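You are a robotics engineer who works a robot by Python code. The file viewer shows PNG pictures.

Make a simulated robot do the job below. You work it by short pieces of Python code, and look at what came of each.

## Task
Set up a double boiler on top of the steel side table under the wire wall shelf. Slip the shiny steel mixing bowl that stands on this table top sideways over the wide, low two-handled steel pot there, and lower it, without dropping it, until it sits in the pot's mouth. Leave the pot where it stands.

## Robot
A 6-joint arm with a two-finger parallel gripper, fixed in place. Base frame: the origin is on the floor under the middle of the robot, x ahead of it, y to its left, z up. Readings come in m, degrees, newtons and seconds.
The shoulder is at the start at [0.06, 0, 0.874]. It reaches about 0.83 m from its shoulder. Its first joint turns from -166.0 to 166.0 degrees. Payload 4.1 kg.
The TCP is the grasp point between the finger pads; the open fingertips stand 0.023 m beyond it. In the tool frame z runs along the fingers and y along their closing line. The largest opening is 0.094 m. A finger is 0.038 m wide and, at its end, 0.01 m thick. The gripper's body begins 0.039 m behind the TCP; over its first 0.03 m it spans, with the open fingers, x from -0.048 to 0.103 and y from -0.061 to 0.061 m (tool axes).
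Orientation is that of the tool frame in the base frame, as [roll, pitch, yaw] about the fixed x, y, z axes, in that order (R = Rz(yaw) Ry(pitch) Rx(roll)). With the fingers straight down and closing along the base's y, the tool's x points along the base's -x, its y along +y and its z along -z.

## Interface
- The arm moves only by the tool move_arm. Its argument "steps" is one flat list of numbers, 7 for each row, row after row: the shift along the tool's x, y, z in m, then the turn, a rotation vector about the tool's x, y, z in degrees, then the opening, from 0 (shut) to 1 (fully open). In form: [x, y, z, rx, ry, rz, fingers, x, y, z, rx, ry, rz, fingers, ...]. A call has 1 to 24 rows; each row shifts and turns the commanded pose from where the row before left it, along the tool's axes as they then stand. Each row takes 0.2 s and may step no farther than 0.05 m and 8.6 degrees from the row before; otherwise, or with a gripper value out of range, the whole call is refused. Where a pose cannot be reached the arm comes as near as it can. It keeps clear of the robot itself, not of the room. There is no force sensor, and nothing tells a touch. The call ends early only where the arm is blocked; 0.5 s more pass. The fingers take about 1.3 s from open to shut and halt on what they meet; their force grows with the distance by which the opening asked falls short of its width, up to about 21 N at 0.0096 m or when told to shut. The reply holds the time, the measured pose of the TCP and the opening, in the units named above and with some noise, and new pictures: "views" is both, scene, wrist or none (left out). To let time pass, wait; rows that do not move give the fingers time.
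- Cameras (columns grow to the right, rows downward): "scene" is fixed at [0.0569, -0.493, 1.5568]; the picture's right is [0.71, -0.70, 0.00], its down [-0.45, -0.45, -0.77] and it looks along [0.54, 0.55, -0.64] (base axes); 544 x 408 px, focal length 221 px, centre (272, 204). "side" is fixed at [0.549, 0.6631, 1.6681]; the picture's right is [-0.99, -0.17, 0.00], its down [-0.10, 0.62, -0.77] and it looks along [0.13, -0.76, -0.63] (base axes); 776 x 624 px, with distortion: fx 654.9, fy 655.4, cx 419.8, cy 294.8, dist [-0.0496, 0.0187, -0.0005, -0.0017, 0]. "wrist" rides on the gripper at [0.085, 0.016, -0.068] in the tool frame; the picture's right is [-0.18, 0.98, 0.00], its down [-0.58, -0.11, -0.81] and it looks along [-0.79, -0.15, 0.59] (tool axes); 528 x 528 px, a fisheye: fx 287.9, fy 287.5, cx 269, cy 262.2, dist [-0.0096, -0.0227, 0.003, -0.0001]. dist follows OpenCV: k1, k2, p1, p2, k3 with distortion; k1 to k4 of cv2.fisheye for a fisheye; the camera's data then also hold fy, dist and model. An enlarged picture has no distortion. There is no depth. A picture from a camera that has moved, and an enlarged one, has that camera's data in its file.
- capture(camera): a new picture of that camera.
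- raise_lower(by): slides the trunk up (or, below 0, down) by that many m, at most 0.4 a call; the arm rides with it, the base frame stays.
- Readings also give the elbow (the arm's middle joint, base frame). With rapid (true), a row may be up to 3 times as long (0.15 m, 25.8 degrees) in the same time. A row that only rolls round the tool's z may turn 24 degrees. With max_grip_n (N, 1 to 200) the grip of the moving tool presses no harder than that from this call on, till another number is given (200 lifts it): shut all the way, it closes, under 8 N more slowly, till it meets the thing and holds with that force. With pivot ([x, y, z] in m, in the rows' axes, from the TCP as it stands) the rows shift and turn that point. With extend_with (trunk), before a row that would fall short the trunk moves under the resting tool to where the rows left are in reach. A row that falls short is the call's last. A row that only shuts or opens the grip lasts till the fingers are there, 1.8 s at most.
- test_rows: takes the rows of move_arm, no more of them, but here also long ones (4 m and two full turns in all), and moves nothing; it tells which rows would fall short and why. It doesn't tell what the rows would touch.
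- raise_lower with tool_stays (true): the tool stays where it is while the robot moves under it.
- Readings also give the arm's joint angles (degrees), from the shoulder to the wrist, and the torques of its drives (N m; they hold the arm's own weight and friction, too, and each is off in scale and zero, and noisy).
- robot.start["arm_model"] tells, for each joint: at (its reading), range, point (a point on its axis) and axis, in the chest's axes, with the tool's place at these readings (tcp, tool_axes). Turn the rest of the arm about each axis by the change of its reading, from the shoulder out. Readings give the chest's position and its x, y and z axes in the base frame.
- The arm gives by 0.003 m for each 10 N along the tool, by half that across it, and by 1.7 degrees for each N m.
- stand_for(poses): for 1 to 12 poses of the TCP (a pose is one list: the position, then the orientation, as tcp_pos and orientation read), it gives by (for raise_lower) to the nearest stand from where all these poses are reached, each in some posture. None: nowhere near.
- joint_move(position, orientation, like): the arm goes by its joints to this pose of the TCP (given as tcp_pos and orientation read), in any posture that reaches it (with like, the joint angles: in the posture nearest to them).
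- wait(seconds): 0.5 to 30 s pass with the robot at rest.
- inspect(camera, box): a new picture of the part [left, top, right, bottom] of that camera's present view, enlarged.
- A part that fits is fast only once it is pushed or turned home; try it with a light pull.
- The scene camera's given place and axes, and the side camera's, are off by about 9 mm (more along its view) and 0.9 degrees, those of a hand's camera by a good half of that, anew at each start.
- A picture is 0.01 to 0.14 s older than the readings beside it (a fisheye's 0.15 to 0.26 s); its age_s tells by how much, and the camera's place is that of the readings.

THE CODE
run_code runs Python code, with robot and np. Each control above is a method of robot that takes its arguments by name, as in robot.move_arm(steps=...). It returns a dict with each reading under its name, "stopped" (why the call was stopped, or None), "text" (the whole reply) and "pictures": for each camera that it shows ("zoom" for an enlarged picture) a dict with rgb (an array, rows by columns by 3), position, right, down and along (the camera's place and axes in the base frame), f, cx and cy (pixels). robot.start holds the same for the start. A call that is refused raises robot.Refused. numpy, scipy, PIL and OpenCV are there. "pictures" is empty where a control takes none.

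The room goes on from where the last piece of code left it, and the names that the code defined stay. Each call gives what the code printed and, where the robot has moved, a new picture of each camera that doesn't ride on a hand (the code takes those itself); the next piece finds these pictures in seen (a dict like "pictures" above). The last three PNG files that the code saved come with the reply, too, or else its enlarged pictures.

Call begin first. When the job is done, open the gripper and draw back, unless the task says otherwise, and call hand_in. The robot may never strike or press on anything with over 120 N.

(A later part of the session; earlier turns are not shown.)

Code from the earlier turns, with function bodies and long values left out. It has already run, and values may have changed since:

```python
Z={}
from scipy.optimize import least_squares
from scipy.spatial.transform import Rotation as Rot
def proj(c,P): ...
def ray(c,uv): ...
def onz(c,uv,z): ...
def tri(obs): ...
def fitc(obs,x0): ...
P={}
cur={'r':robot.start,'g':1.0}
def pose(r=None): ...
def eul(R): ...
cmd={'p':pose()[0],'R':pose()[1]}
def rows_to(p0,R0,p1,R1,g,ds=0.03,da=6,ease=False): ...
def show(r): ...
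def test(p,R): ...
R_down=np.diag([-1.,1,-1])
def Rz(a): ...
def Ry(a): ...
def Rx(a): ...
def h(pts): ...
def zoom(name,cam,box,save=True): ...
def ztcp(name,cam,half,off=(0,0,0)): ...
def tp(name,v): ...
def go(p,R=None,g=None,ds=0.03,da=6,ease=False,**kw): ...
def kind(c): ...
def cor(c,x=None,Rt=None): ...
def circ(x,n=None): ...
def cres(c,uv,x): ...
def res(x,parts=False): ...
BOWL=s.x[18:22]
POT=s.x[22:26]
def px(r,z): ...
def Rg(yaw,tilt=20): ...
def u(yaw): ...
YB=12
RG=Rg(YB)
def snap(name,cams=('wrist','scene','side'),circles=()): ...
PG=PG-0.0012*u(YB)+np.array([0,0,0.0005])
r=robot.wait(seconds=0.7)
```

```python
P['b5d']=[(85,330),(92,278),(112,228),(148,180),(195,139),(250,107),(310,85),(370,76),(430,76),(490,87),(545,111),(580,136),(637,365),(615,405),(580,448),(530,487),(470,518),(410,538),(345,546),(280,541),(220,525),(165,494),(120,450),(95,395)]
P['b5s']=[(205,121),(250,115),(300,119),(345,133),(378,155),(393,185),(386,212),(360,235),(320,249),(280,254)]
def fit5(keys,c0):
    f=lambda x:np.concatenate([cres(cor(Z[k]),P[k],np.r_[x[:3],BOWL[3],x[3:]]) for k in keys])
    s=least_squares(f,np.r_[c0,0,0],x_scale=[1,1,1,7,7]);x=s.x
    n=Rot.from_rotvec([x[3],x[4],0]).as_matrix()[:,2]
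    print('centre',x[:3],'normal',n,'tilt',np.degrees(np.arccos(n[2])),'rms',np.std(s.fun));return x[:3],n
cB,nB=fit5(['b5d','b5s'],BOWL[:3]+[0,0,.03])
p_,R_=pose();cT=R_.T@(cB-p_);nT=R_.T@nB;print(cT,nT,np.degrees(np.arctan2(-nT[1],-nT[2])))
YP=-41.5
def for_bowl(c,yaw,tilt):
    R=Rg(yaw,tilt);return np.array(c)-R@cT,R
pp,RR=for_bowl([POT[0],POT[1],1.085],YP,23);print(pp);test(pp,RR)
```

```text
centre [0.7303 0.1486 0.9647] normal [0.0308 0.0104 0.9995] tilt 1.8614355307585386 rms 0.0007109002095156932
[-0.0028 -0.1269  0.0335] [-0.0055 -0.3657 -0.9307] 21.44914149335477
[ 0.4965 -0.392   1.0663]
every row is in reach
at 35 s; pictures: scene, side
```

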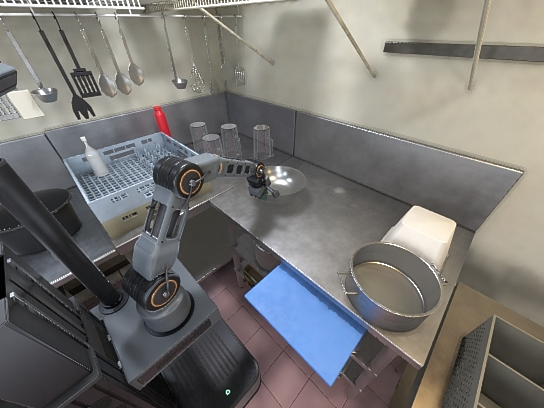

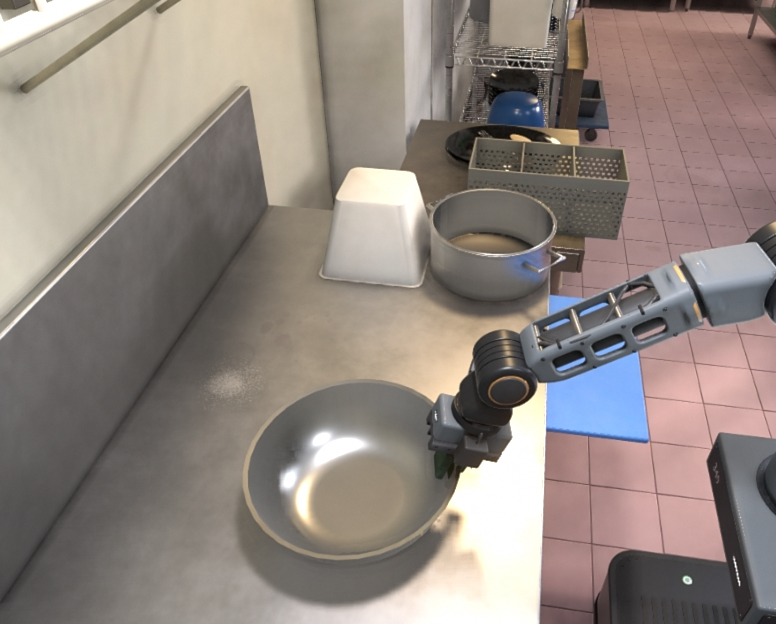

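```python
TL=21.8
pp,RR=for_bowl([0.725,0.145,1.087],YB,TL);go(pp,RR,ds=0.018,ease=True)
pp,RR=for_bowl([0.62,-0.17,1.087],-18,TL);go(pp,RR,ds=0.024,da=3,ease=True)
d=snap('c1')
```

```text
t 37.4 tcp [0.5971, 0.1172, 1.0716] [-158.1, -0.2, -78.2] w 0.0073 stop None 
  q [-12.4, 21.0, 0.0, 81.4, -0.4, 55.7, -89.4] tq [0.42, -24.36, -0.68, -7.55, -0.02, -0.98, 0.01] elbow [0.2037, 0.0319, 1.2697] chest z 0.9941
t 41.8 tcp [0.4949, -0.1307, 1.07] [-158.3, 0.1, -108.0] w 0.0073 stop None 
  q [16.7, 3.8, 0.0, 103.9, -0.5, 50.6, -88.5] tq [0.25, -18.09, -0.65, -7.74, -0.02, -0.9, 0.0] elbow [0.1118, -0.0147, 1.3041] chest z 0.9941
at 42 s; pictures: scene, side, c1.png
```

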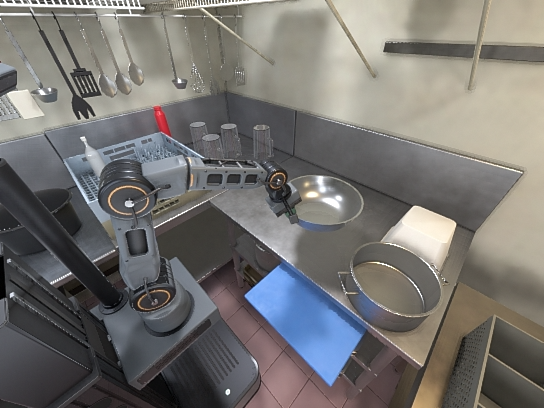

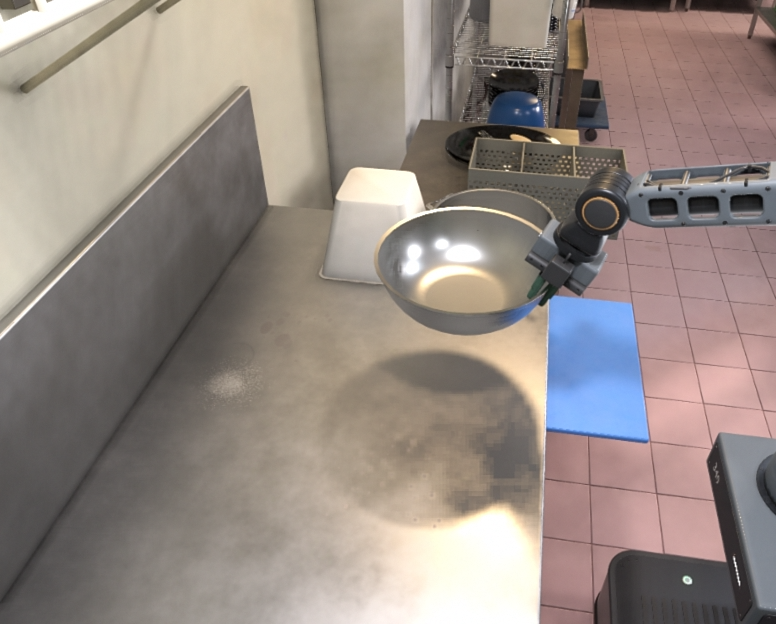

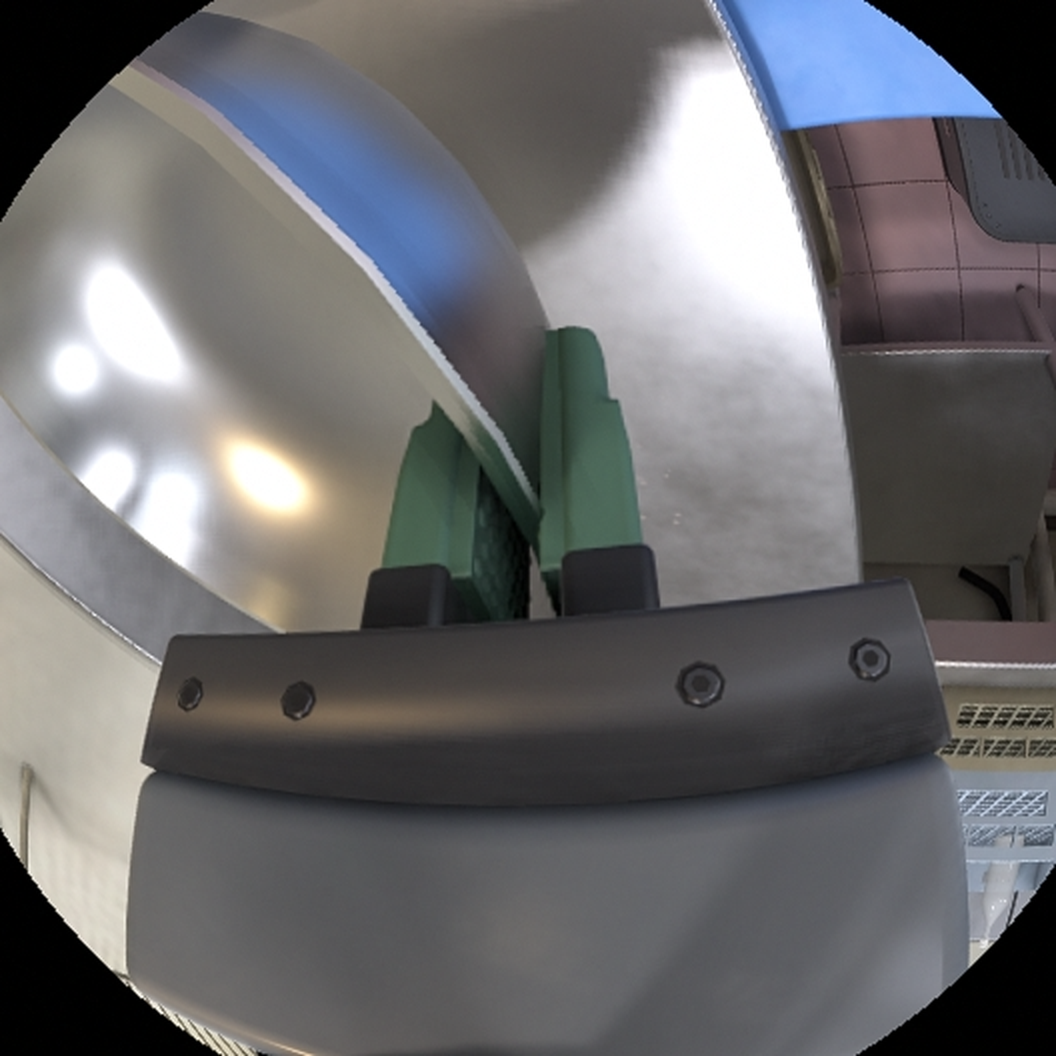

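```python
pp,RR=for_bowl([POT[0],POT[1],1.087],YP,TL);go(pp,RR,ds=0.022,da=3,ease=True)
d=snap('c2',circles=[POT])
zoom('c2d','side',[400,110,600,320]);zoom('c2s','scene',[320,190,480,350])
```

```text
t 45.9 tcp [0.4951, -0.3913, 1.0705] [-158.2, 0.1, -131.5] w 0.0073 stop None 
  q [42.0, 28.4, 0.0, 70.3, 0.3, 59.4, -90.6] tq [0.15, -25.98, -0.57, -7.61, 0.01, -1.03, -0.02] elbow [0.1917, -0.121, 1.2511] chest z 0.9941
at 46 s; pictures: scene, side, c2.png, c2d.png, c2s.png
```

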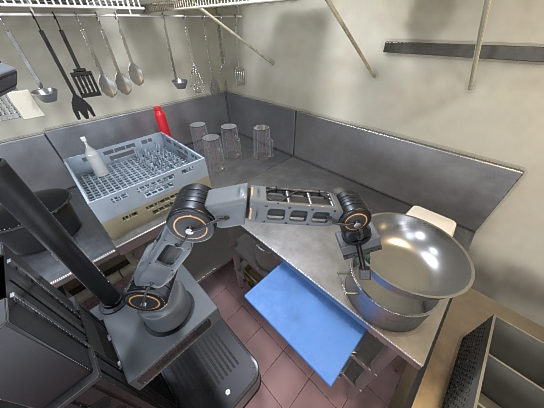

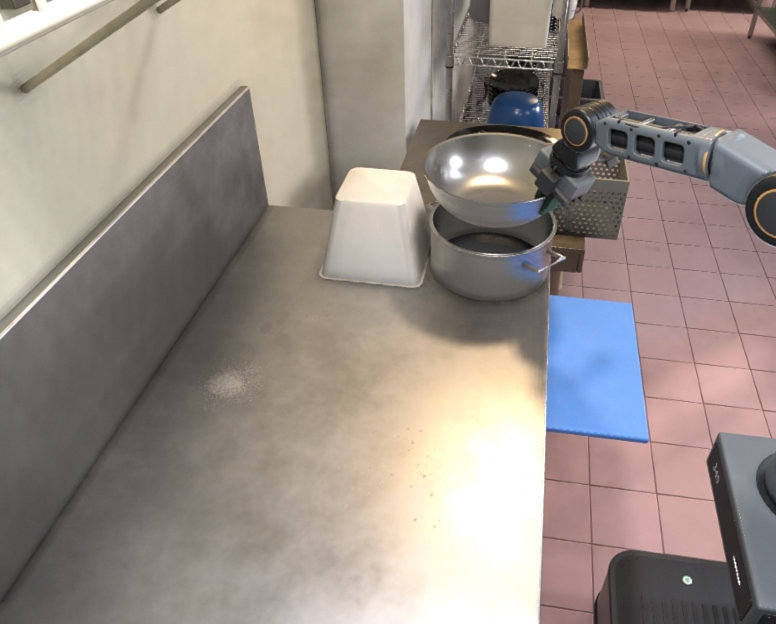

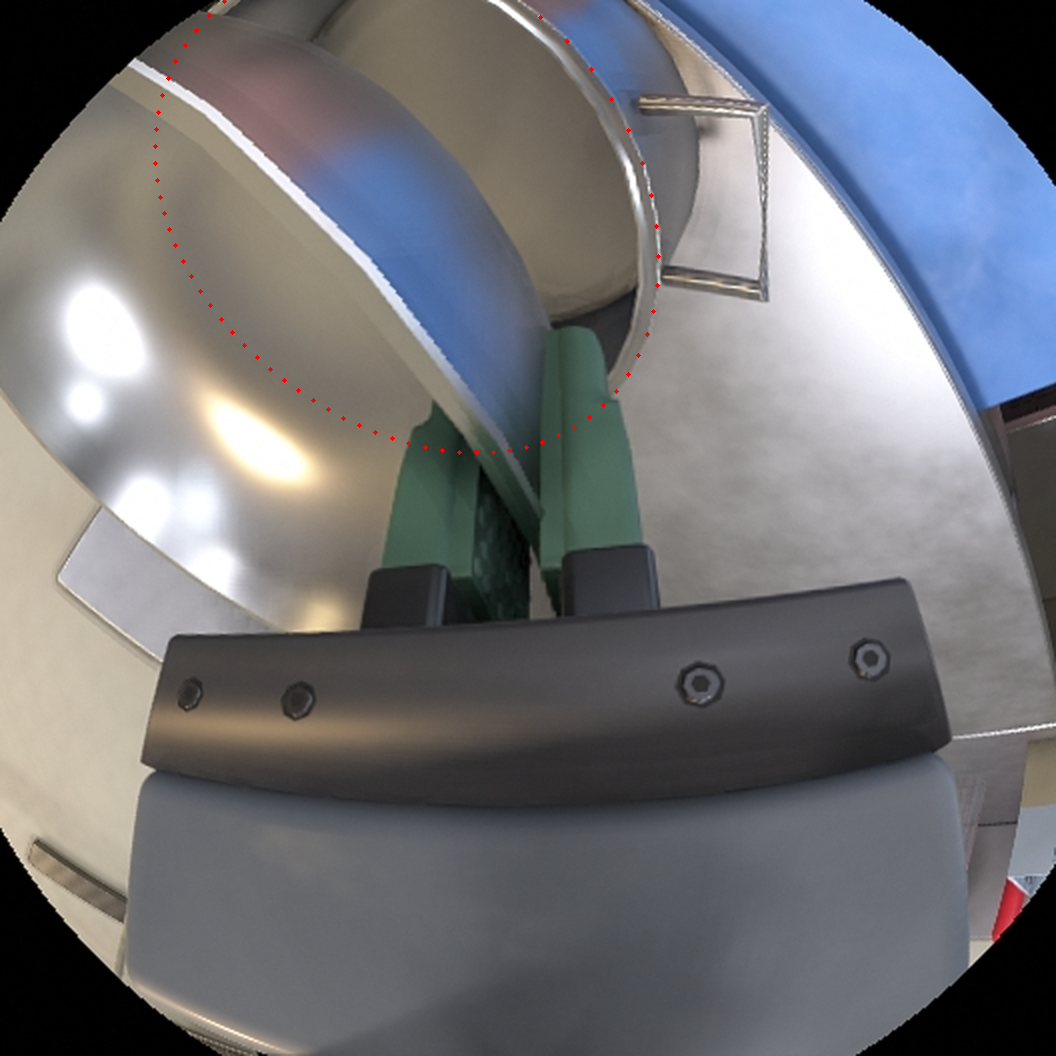

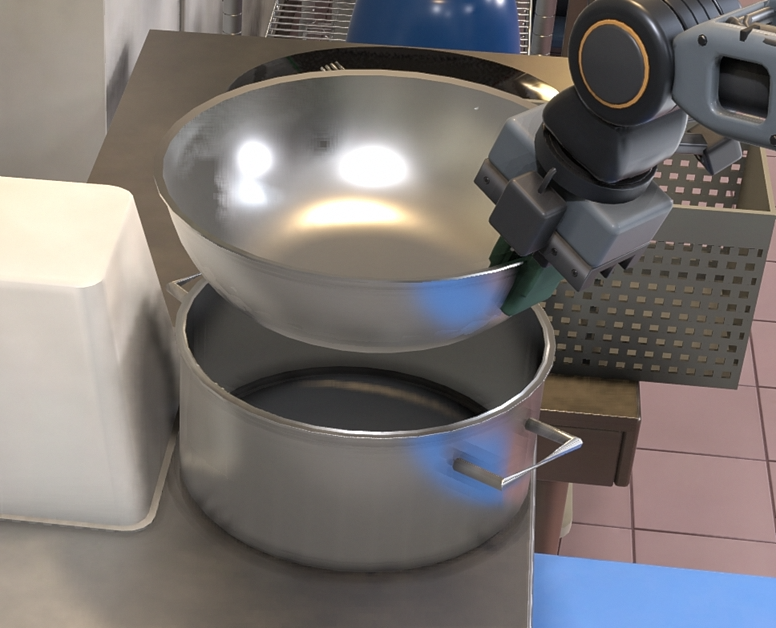

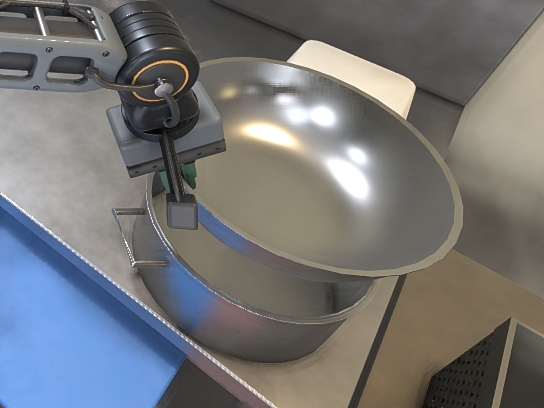

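```python
P['c2d']=[(157,180),(166,135),(205,103),(260,82),(330,70),(400,70),(460,80),(520,97),(175,212),(220,245),(280,270),(350,283),(420,284),(480,276)]
P['c2s']=[(205,61),(245,57),(290,63),(340,81),(390,108),(430,145),(456,185),(463,215),(452,249),(420,270),(375,277),(325,271),(275,255),(230,228)]
cB,nB=fit5(['c2d','c2s'],[POT[0],POT[1],1.087]);print('pot',POT)
p_,R_=pose();print(R_.T@(cB-p_),cT)
err=POT[:2]-(cB-0.054*nB)[:2];print('err',err)
if np.linalg.norm(err)<0.006:
    tgt=cmd['p']+np.r_[err,1.028-cB[2]]
    go(tgt,ds=0.01,ease=True)
    d=snap('c3',circles=[POT])
    zoom('c3d','side',[400,110,600,320]);zoom('c3s','scene',[320,190,480,350])
```

```text
centre [ 0.5943 -0.4736  1.0868] normal [0.009  0.0014 1.    ] tilt 0.5221223194646468 rms 0.0005871059880160896
pot [ 0.5957 -0.4759  0.9615  0.1289]
[-0.0041 -0.1256  0.0327] [-0.0028 -0.1269  0.0335]
err [ 0.0019 -0.0022]
t 48.4 tcp [0.4975, -0.3935, 1.0103] [-158.1, 0.1, -131.5] w 0.0073 stop None 
  q [42.0, 30.5, 0.0, 77.2, 0.4, 50.4, -90.6] tq [0.08, -27.69, -0.67, -7.74, -0.02, -0.9, 0.04] elbow [0.201, -0.1266, 1.2454] chest z 0.9941
at 48 s; pictures: scene, side, c3.png, c3d.png, c3s.png
```

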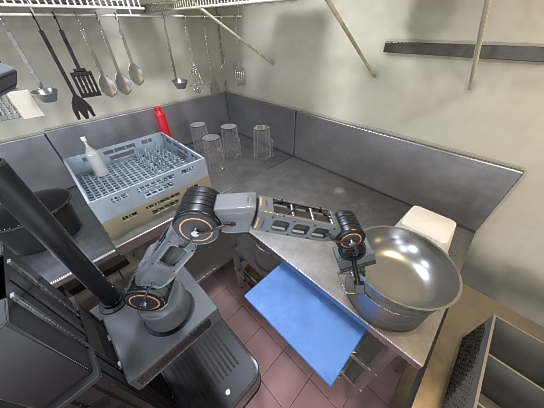

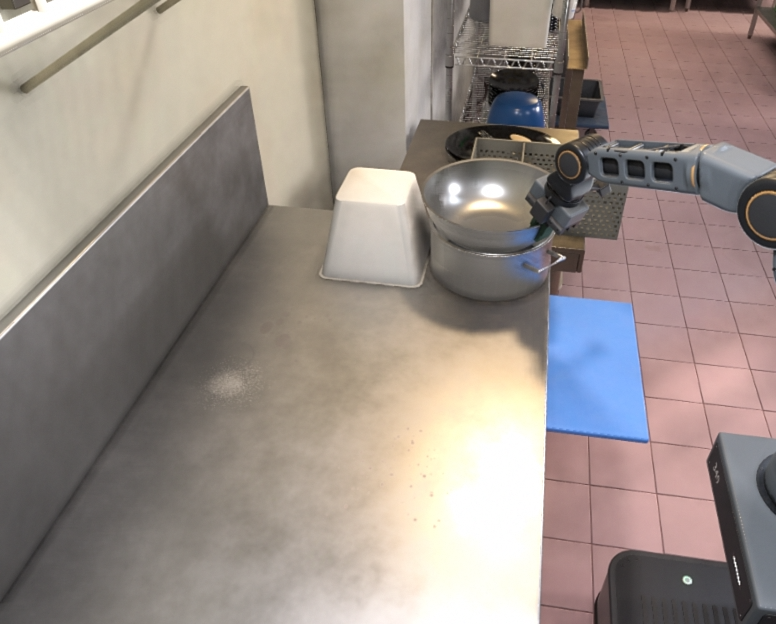

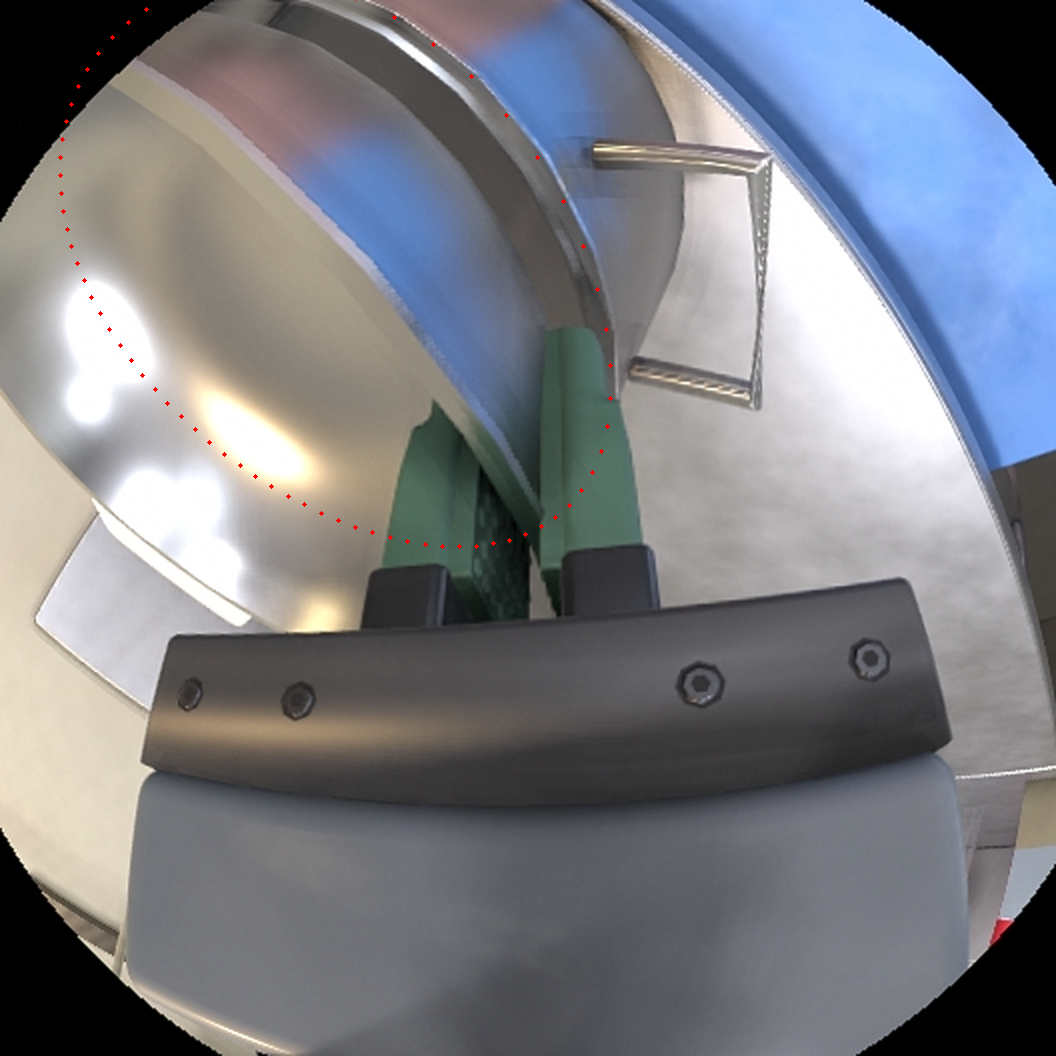

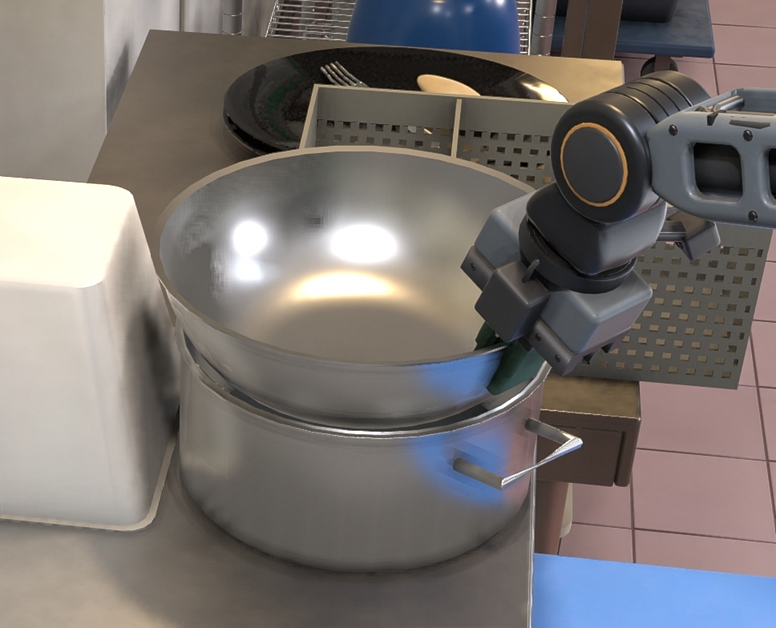

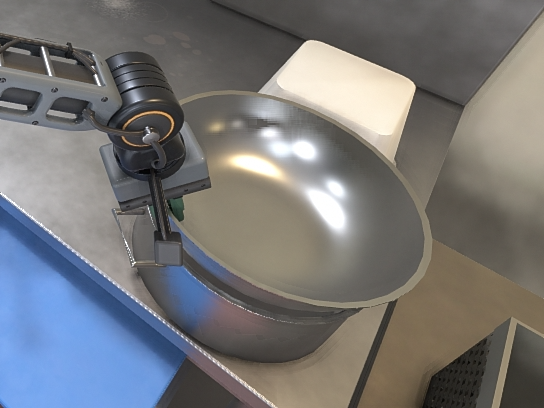

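```python
def tq(n=3):
    T=[]
    for _ in range(n):
        r=robot.wait(seconds=0.5);T.append(r['joint torques'])
    cur['r']=r;return np.mean(T,0)
import io,contextlib
for i in range(9):
    with contextlib.redirect_stdout(io.StringIO()): r=go(cmd['p']-[0,0,0.002])
    t=(tq(1)+np.array(r['joint torques']))/2;r=cur['r']
    print(round(cmd['p'][2],4),r['tcp_pos'],r['orientation'],r['grip_width'],t)
    if t[5]>-0.45 or t[3]>-6.0: break
d=snap('c4',circles=[POT])
zoom('c4d','side',[400,110,600,320]);zoom('c4s','scene',[320,190,480,350])
```

```text
1.0102 [0.498, -0.3921, 1.0095] [-158.1, 0.1, -131.5] 0.0073 [  0.06  -26.79   -0.555  -7.58   -0.03   -0.96    0.02 ]
1.0082 [0.4972, -0.3917, 1.0072] [-158.1, 0.2, -131.6] 0.0073 [ -0.095 -26.56   -0.575  -7.73    0.01   -1.18    0.05 ]
1.0062 [0.4976, -0.3926, 1.007] [-157.8, 0.1, -131.5] 0.0073 [  0.135 -25.55   -0.68   -7.62    0.045  -1.195   0.045]
1.0042 [0.4979, -0.3915, 1.0061] [-157.5, 0.1, -131.4] 0.0073 [  0.075 -24.57   -0.58   -7.115  -0.065  -0.7     0.095]
1.0022 [0.4974, -0.3926, 1.0027] [-157.2, 0.1, -131.4] 0.0073 [  0.195 -24.105  -0.655  -6.55   -0.005  -0.585   0.075]
1.0002 [0.4969, -0.394, 1.0043] [-157.1, 0.1, -131.4] 0.0073 [  0.095 -23.515  -0.72   -6.84    0.025  -0.85    0.055]
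0.9982 [0.4976, -0.3918, 1.0029] [-156.7, 0.2, -131.4] 0.0074 [  0.04  -22.82   -0.62   -6.685   0.02   -0.79    0.07 ]
0.9962 [0.4974, -0.3924, 0.9993] [-156.4, 0.2, -131.4] 0.0075 [  0.025 -20.665  -0.77   -5.64   -0.075  -0.1     0.105]
at 57 s; pictures: scene, side, c4.png, c4d.png, c4s.png
```

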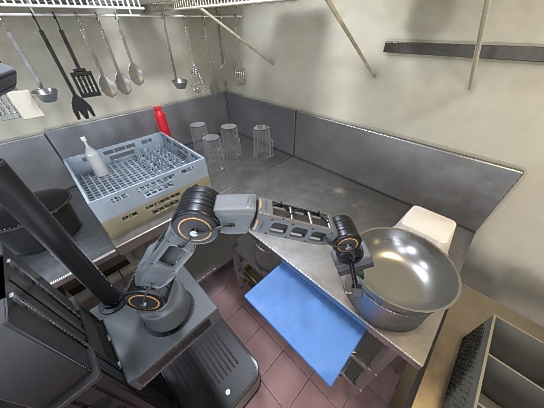

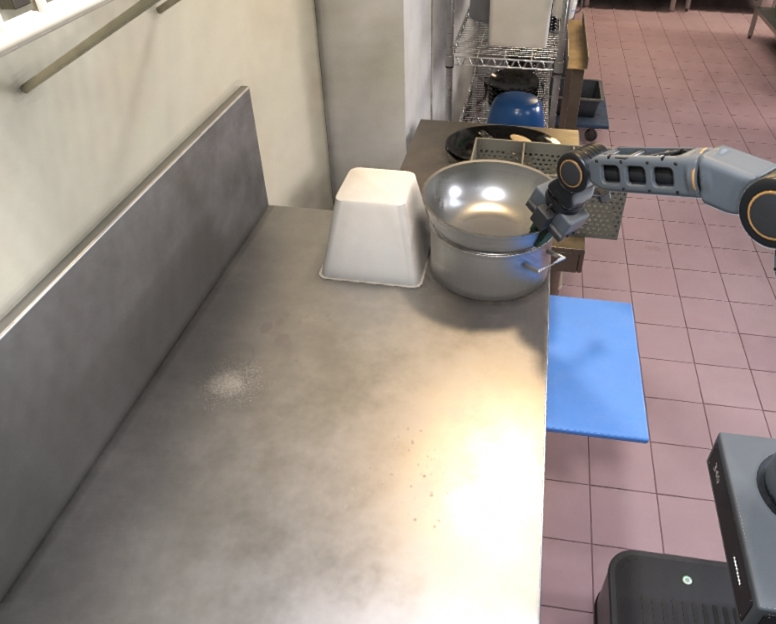

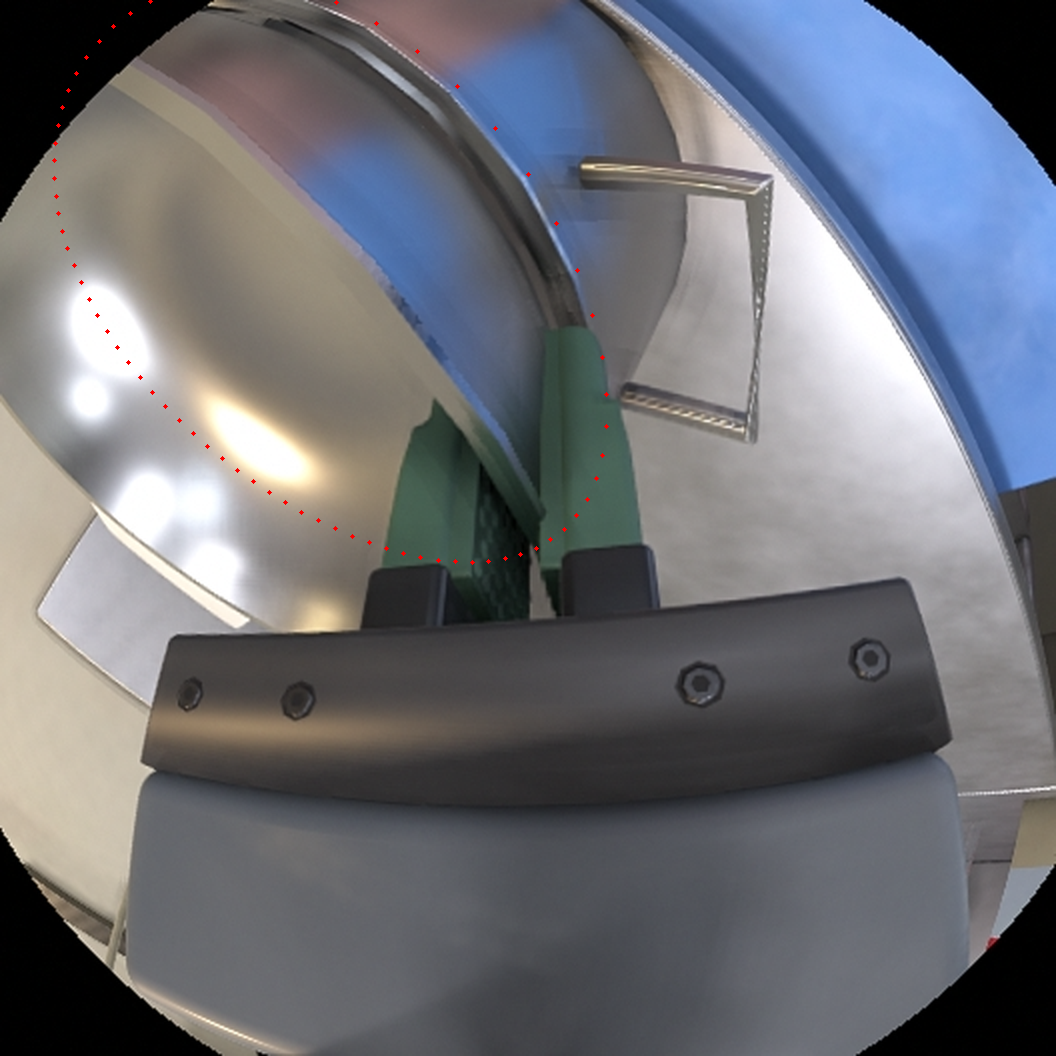

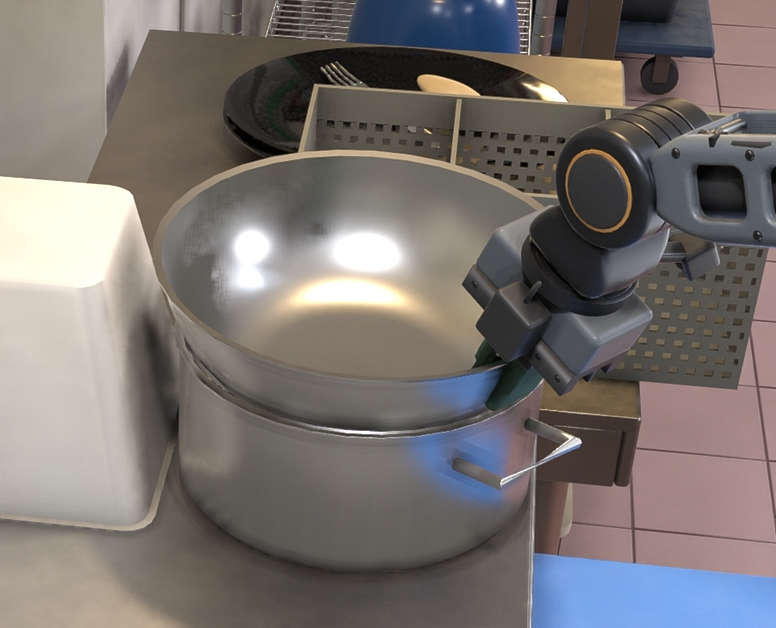

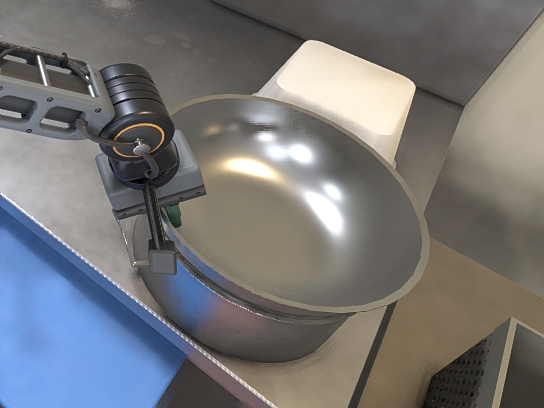

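```python
P['c4d']=[(153,255),(163,212),(200,181),(260,159),(330,151),(400,153),(460,165),(520,190),(170,300),(210,335),(270,364),(340,379),(410,383),(470,375)]
P['c4s']=[(180,106),(220,94),(270,98),(320,114),(365,141),(400,175),(423,215),(429,250),(418,281),(390,303),(345,313),(300,308),(250,290),(205,261)]
cB,nB=fit5(['c4d','c4s'],[POT[0],POT[1],1.02]);print('pot',POT)
def at_mouth(c,n): return c-n*(c[2]-POT[2])/n[2]
e=(at_mouth(cB,nB)-POT[:3]);print('axis offset at mouth',e,'along',e@u(YP),'across',e@u(YP+90))
p_,R_=pose();print(R_.T@(cB-p_),R_.T@nB)
z=zoom('c4w','wrist',[120,0,340,200])
```

```text
centre [ 0.5972 -0.4754  1.0199] normal [-0.0207  0.0244  0.9995] tilt 1.8307965492557865 rms 0.0008178602157304616
pot [ 0.5957 -0.4759  0.9615  0.1289]
axis offset at mouth [ 0.0027 -0.0009  0.    ] along 0.0026731310037250685 across 0.0011273473973263755
[-0.0038 -0.1271  0.0331] [-0.0081 -0.3712 -0.9285]
at 57 s; pictures: c4w.png
```

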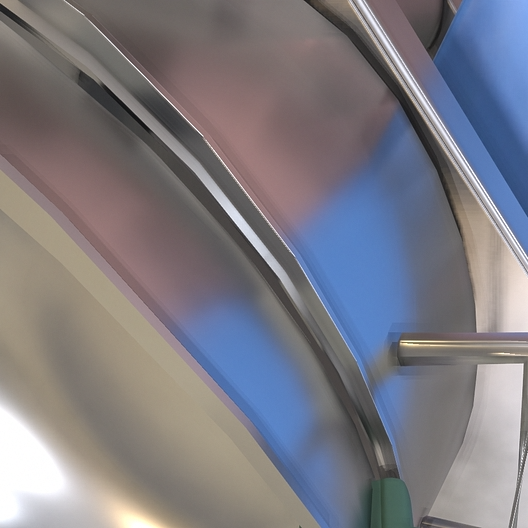

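```python
for i in range(3):
    with contextlib.redirect_stdout(io.StringIO()): r=go(cmd['p']-0.001*u(YP)-0.0003*u(YP+90))
    t=(tq(1)+np.array(r['joint torques']))/2;r=cur['r']
    print(cmd['p'],r['tcp_pos'],r['orientation'],r['grip_width'],t)
d=snap('c5',circles=[POT])
zoom('c5d','side',[400,110,600,320]);zoom('c5s','scene',[320,190,480,350])
```

```text
[ 0.4972 -0.3935  0.9962] [0.4974, -0.3924, 0.9993] [-156.4, 0.2, -131.4] 0.0075 [ -0.01  -19.845  -0.645  -5.275  -0.11    0.105   0.11 ]
[ 0.4963 -0.3931  0.9962] [0.4974, -0.3924, 0.9992] [-156.4, 0.1, -131.4] 0.0075 [  1.375 -20.33   -0.54   -4.395  -0.185   0.39    0.05 ]
[ 0.4953 -0.3927  0.9962] [0.4973, -0.3924, 0.9991] [-156.3, 0.1, -131.4] 0.0075 [  1.705 -19.075  -0.565  -3.165  -0.22    0.915   0.035]
at 59 s; pictures: scene, side, c5.png, c5d.png, c5s.png
```

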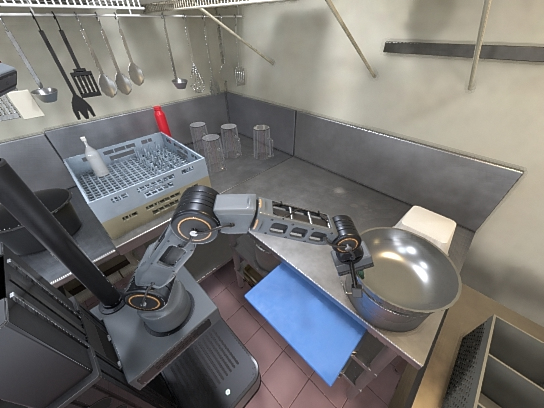

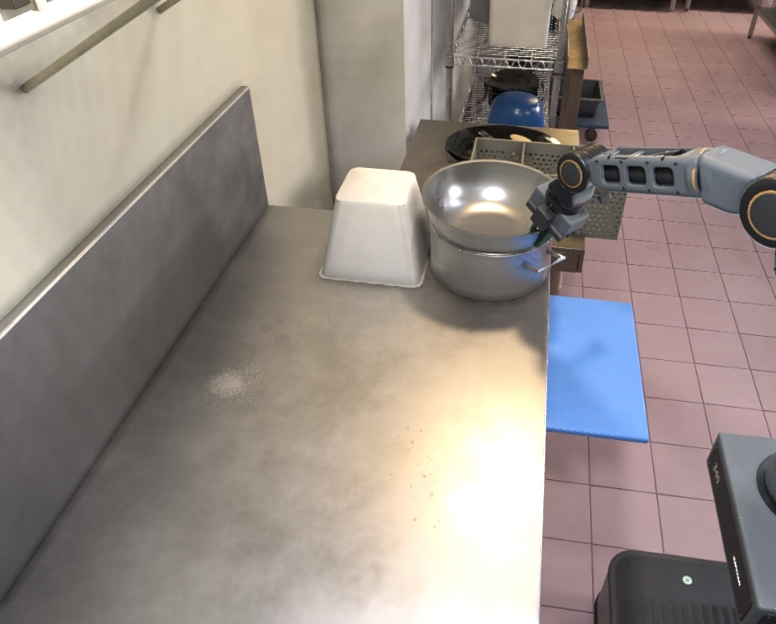

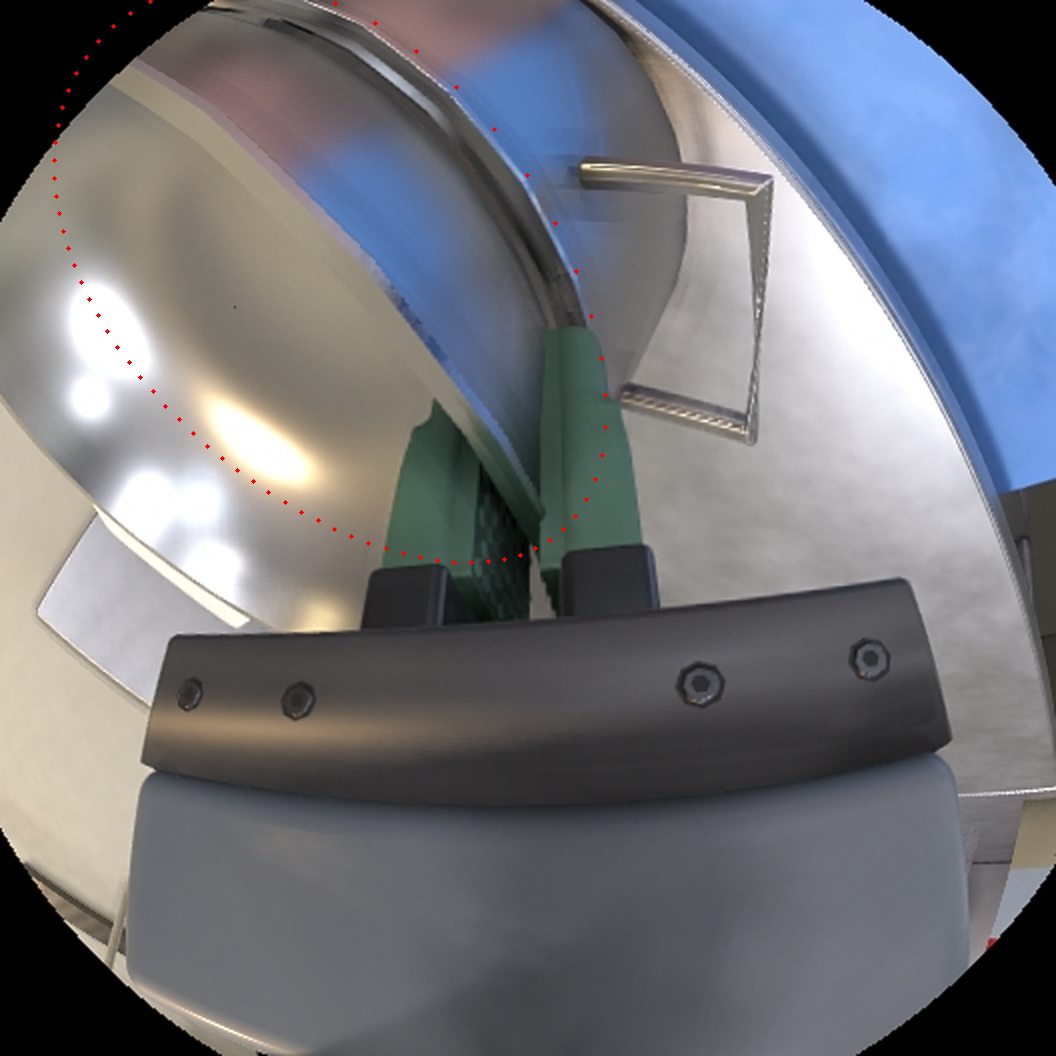

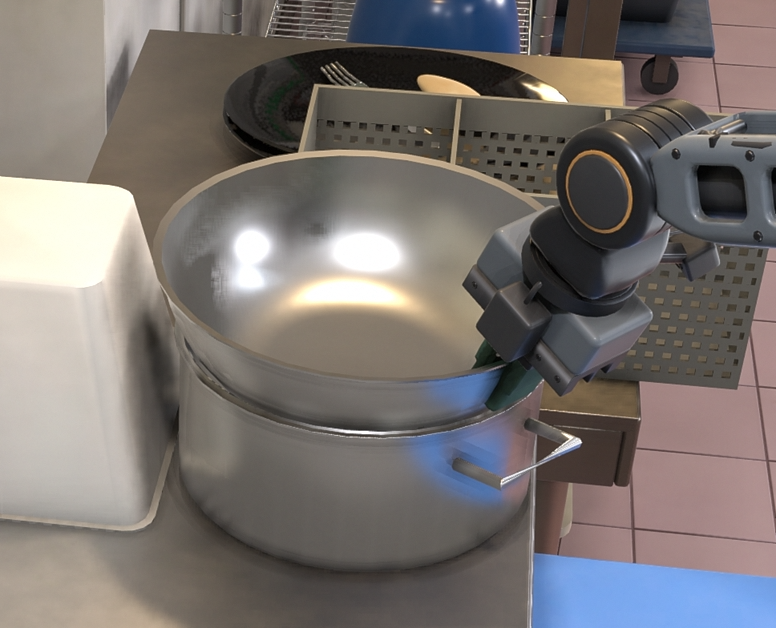

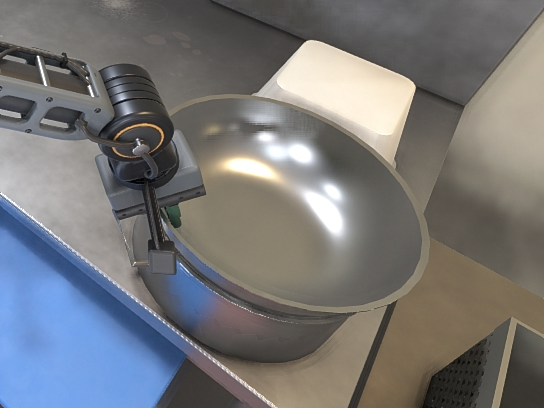

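```python
go([0.4977,-0.3930,0.9985],Rg(YP,23.3))
print(tq(1))
go(cmd['p'],g=0.14)
go(cmd['p'],g=0.26)
print(tq(1));show(cur['r'])
d=snap('c6',circles=[POT])
zoom('c6d','side',[400,110,600,320]);zoom('c6s','scene',[320,190,480,350])
```

```text
t 59.4 tcp [0.4972, -0.3924, 0.9986] [-155.9, 0.2, -131.3] w 0.0074 stop None 
  q [42.0, 29.9, 0.0, 80.7, 0.5, 45.4, -90.9] tq [0.41, -22.97, -0.61, -5.91, -0.11, -0.28, 0.01] elbow [0.1952, -0.1221, 1.2475] chest z 0.994
[  0.56 -23.7   -0.68  -5.93  -0.14  -0.29   0.05]
t 60.7 tcp [0.4974, -0.3925, 0.9986] [-156.5, 0.2, -131.3] w 0.0135 stop None 
  q [42.1, 30.2, 0.0, 80.2, 0.6, 46.1, -91.0] tq [-0.12, -22.95, -0.59, -6.46, -0.09, -0.33, 0.03] elbow [0.2014, -0.1274, 1.2451] chest z 0.9942
t 61.5 tcp [0.4974, -0.3926, 0.9985] [-156.5, 0.2, -131.3] w 0.0247 stop None 
  q [42.1, 30.3, 0.0, 80.2, 0.6, 46.1, -91.0] tq [0.09, -23.53, -0.69, -6.25, -0.03, -0.37, 0.02] elbow [0.2014, -0.1274, 1.2451] chest z 0.9942
[  0.12 -23.62  -0.7   -6.18  -0.05  -0.38   0.02]
t 62.0 tcp [0.4974, -0.3926, 0.9985] [-156.5, 0.2, -131.3] w 0.0247 stop None 
  q [42.1, 30.3, 0.0, 80.2, 0.6, 46.1, -91.0] tq [0.12, -23.62, -0.7, -6.18, -0.05, -0.38, 0.02] elbow [0.2014, -0.1274, 1.2451] chest z 0.9942
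at 62 s; pictures: scene, side, c6.png, c6d.png, c6s.png
```

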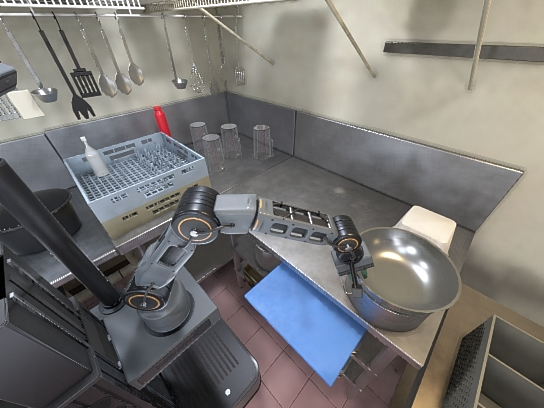

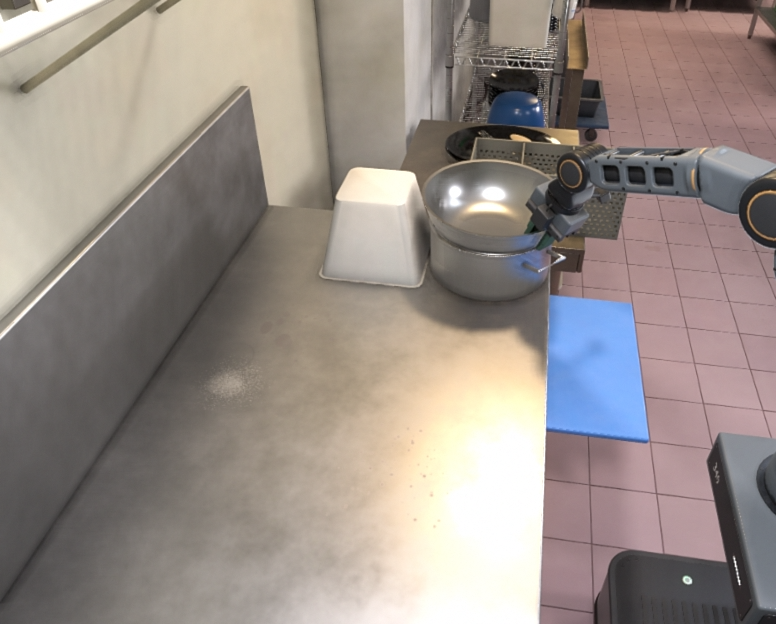

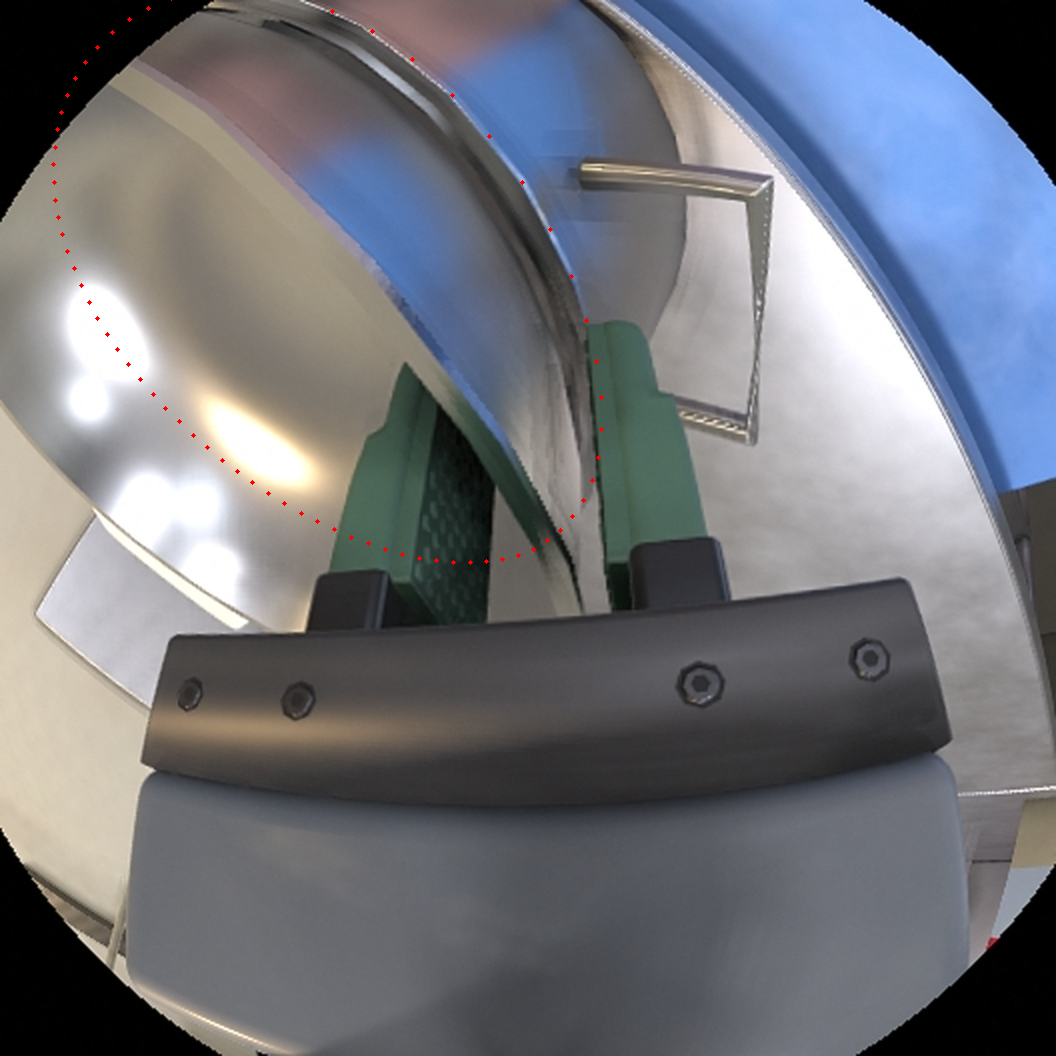

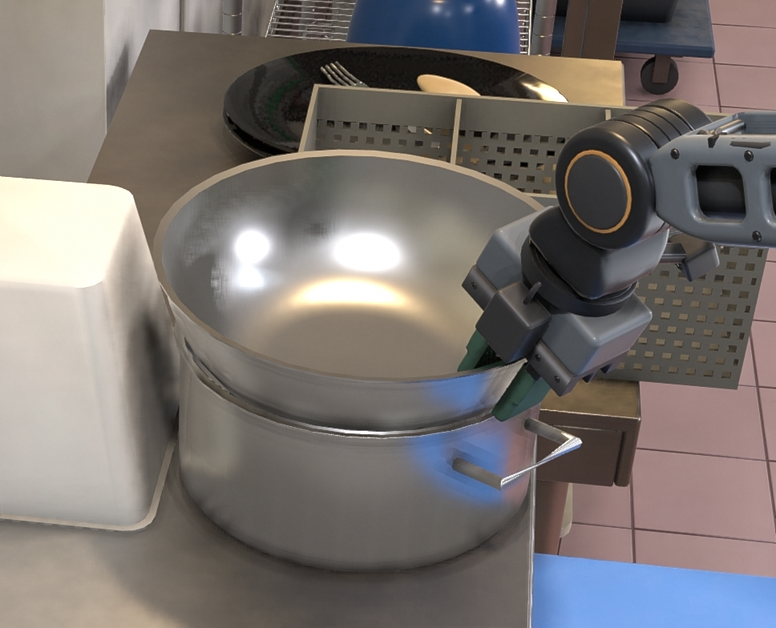

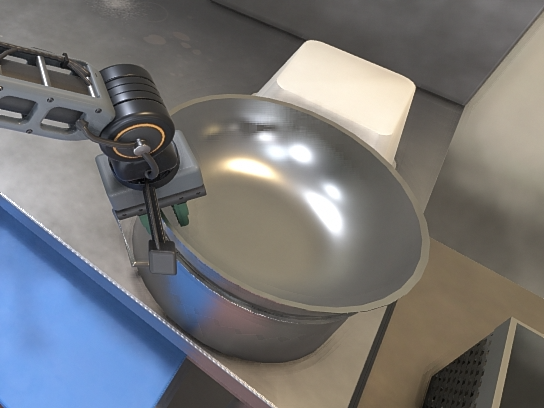

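```python
R_=cmd['R']
go(cmd['p']-0.008*R_[:,2]+0.002*R_[:,1],ds=0.004)
go(cmd['p'],g=0.42)
go(cmd['p']-0.10*R_[:,2],ds=0.016,ease=True)
go([0.38,-0.27,1.12],Rz(-42)@Ry(-20)@R_down,g=1.0,ease=True)
r=robot.wait(seconds=3);cur['r']=r
d=snap('e1',circles=[POT])
zoom('e1d','side',[400,110,600,320]);zoom('e1s','scene',[320,190,480,350])
```

```text
t 62.9 tcp [0.4936, -0.3889, 1.006] [-156.5, 0.2, -131.3] w 0.0247 stop None 
  q [42.0, 29.0, 0.0, 80.9, 0.6, 46.6, -90.9] tq [0.29, -23.26, -0.48, -6.1, -0.02, -0.28, 0.0] elbow [0.193, -0.123, 1.2496] chest z 0.9942
t 63.7 tcp [0.4937, -0.3889, 1.0058] [-156.5, 0.2, -131.3] w 0.0395 stop None 
  q [42.1, 29.0, 0.0, 80.9, 0.6, 46.6, -90.9] tq [0.12, -23.06, -0.77, -6.31, -0.03, -0.36, 0.02] elbow [0.193, -0.123, 1.2496] chest z 0.9942
t 66.4 tcp [0.4647, -0.3629, 1.0971] [-156.5, 0.2, -131.3] w 0.0395 stop None 
  q [42.1, 18.7, 0.0, 80.5, 0.5, 57.3, -90.8] tq [0.52, -21.02, -0.57, -6.2, 0.0, -0.45, -0.03] elbow [0.16, -0.0891, 1.2781] chest z 0.9942
t 72.2 tcp [0.3781, -0.2687, 1.1199] [179.9, 19.8, 138.0] w 0.0942 stop None 
  q [39.9, -3.2, 0.0, 102.8, -0.7, 60.5, 2.3] tq [0.15, -11.81, -0.65, -6.45, -0.01, -0.24, 0.03] elbow [0.0743, -0.0162, 1.3082] chest z 0.9942
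at 75 s; pictures: scene, side, e1.png, e1d.png, e1s.png
```

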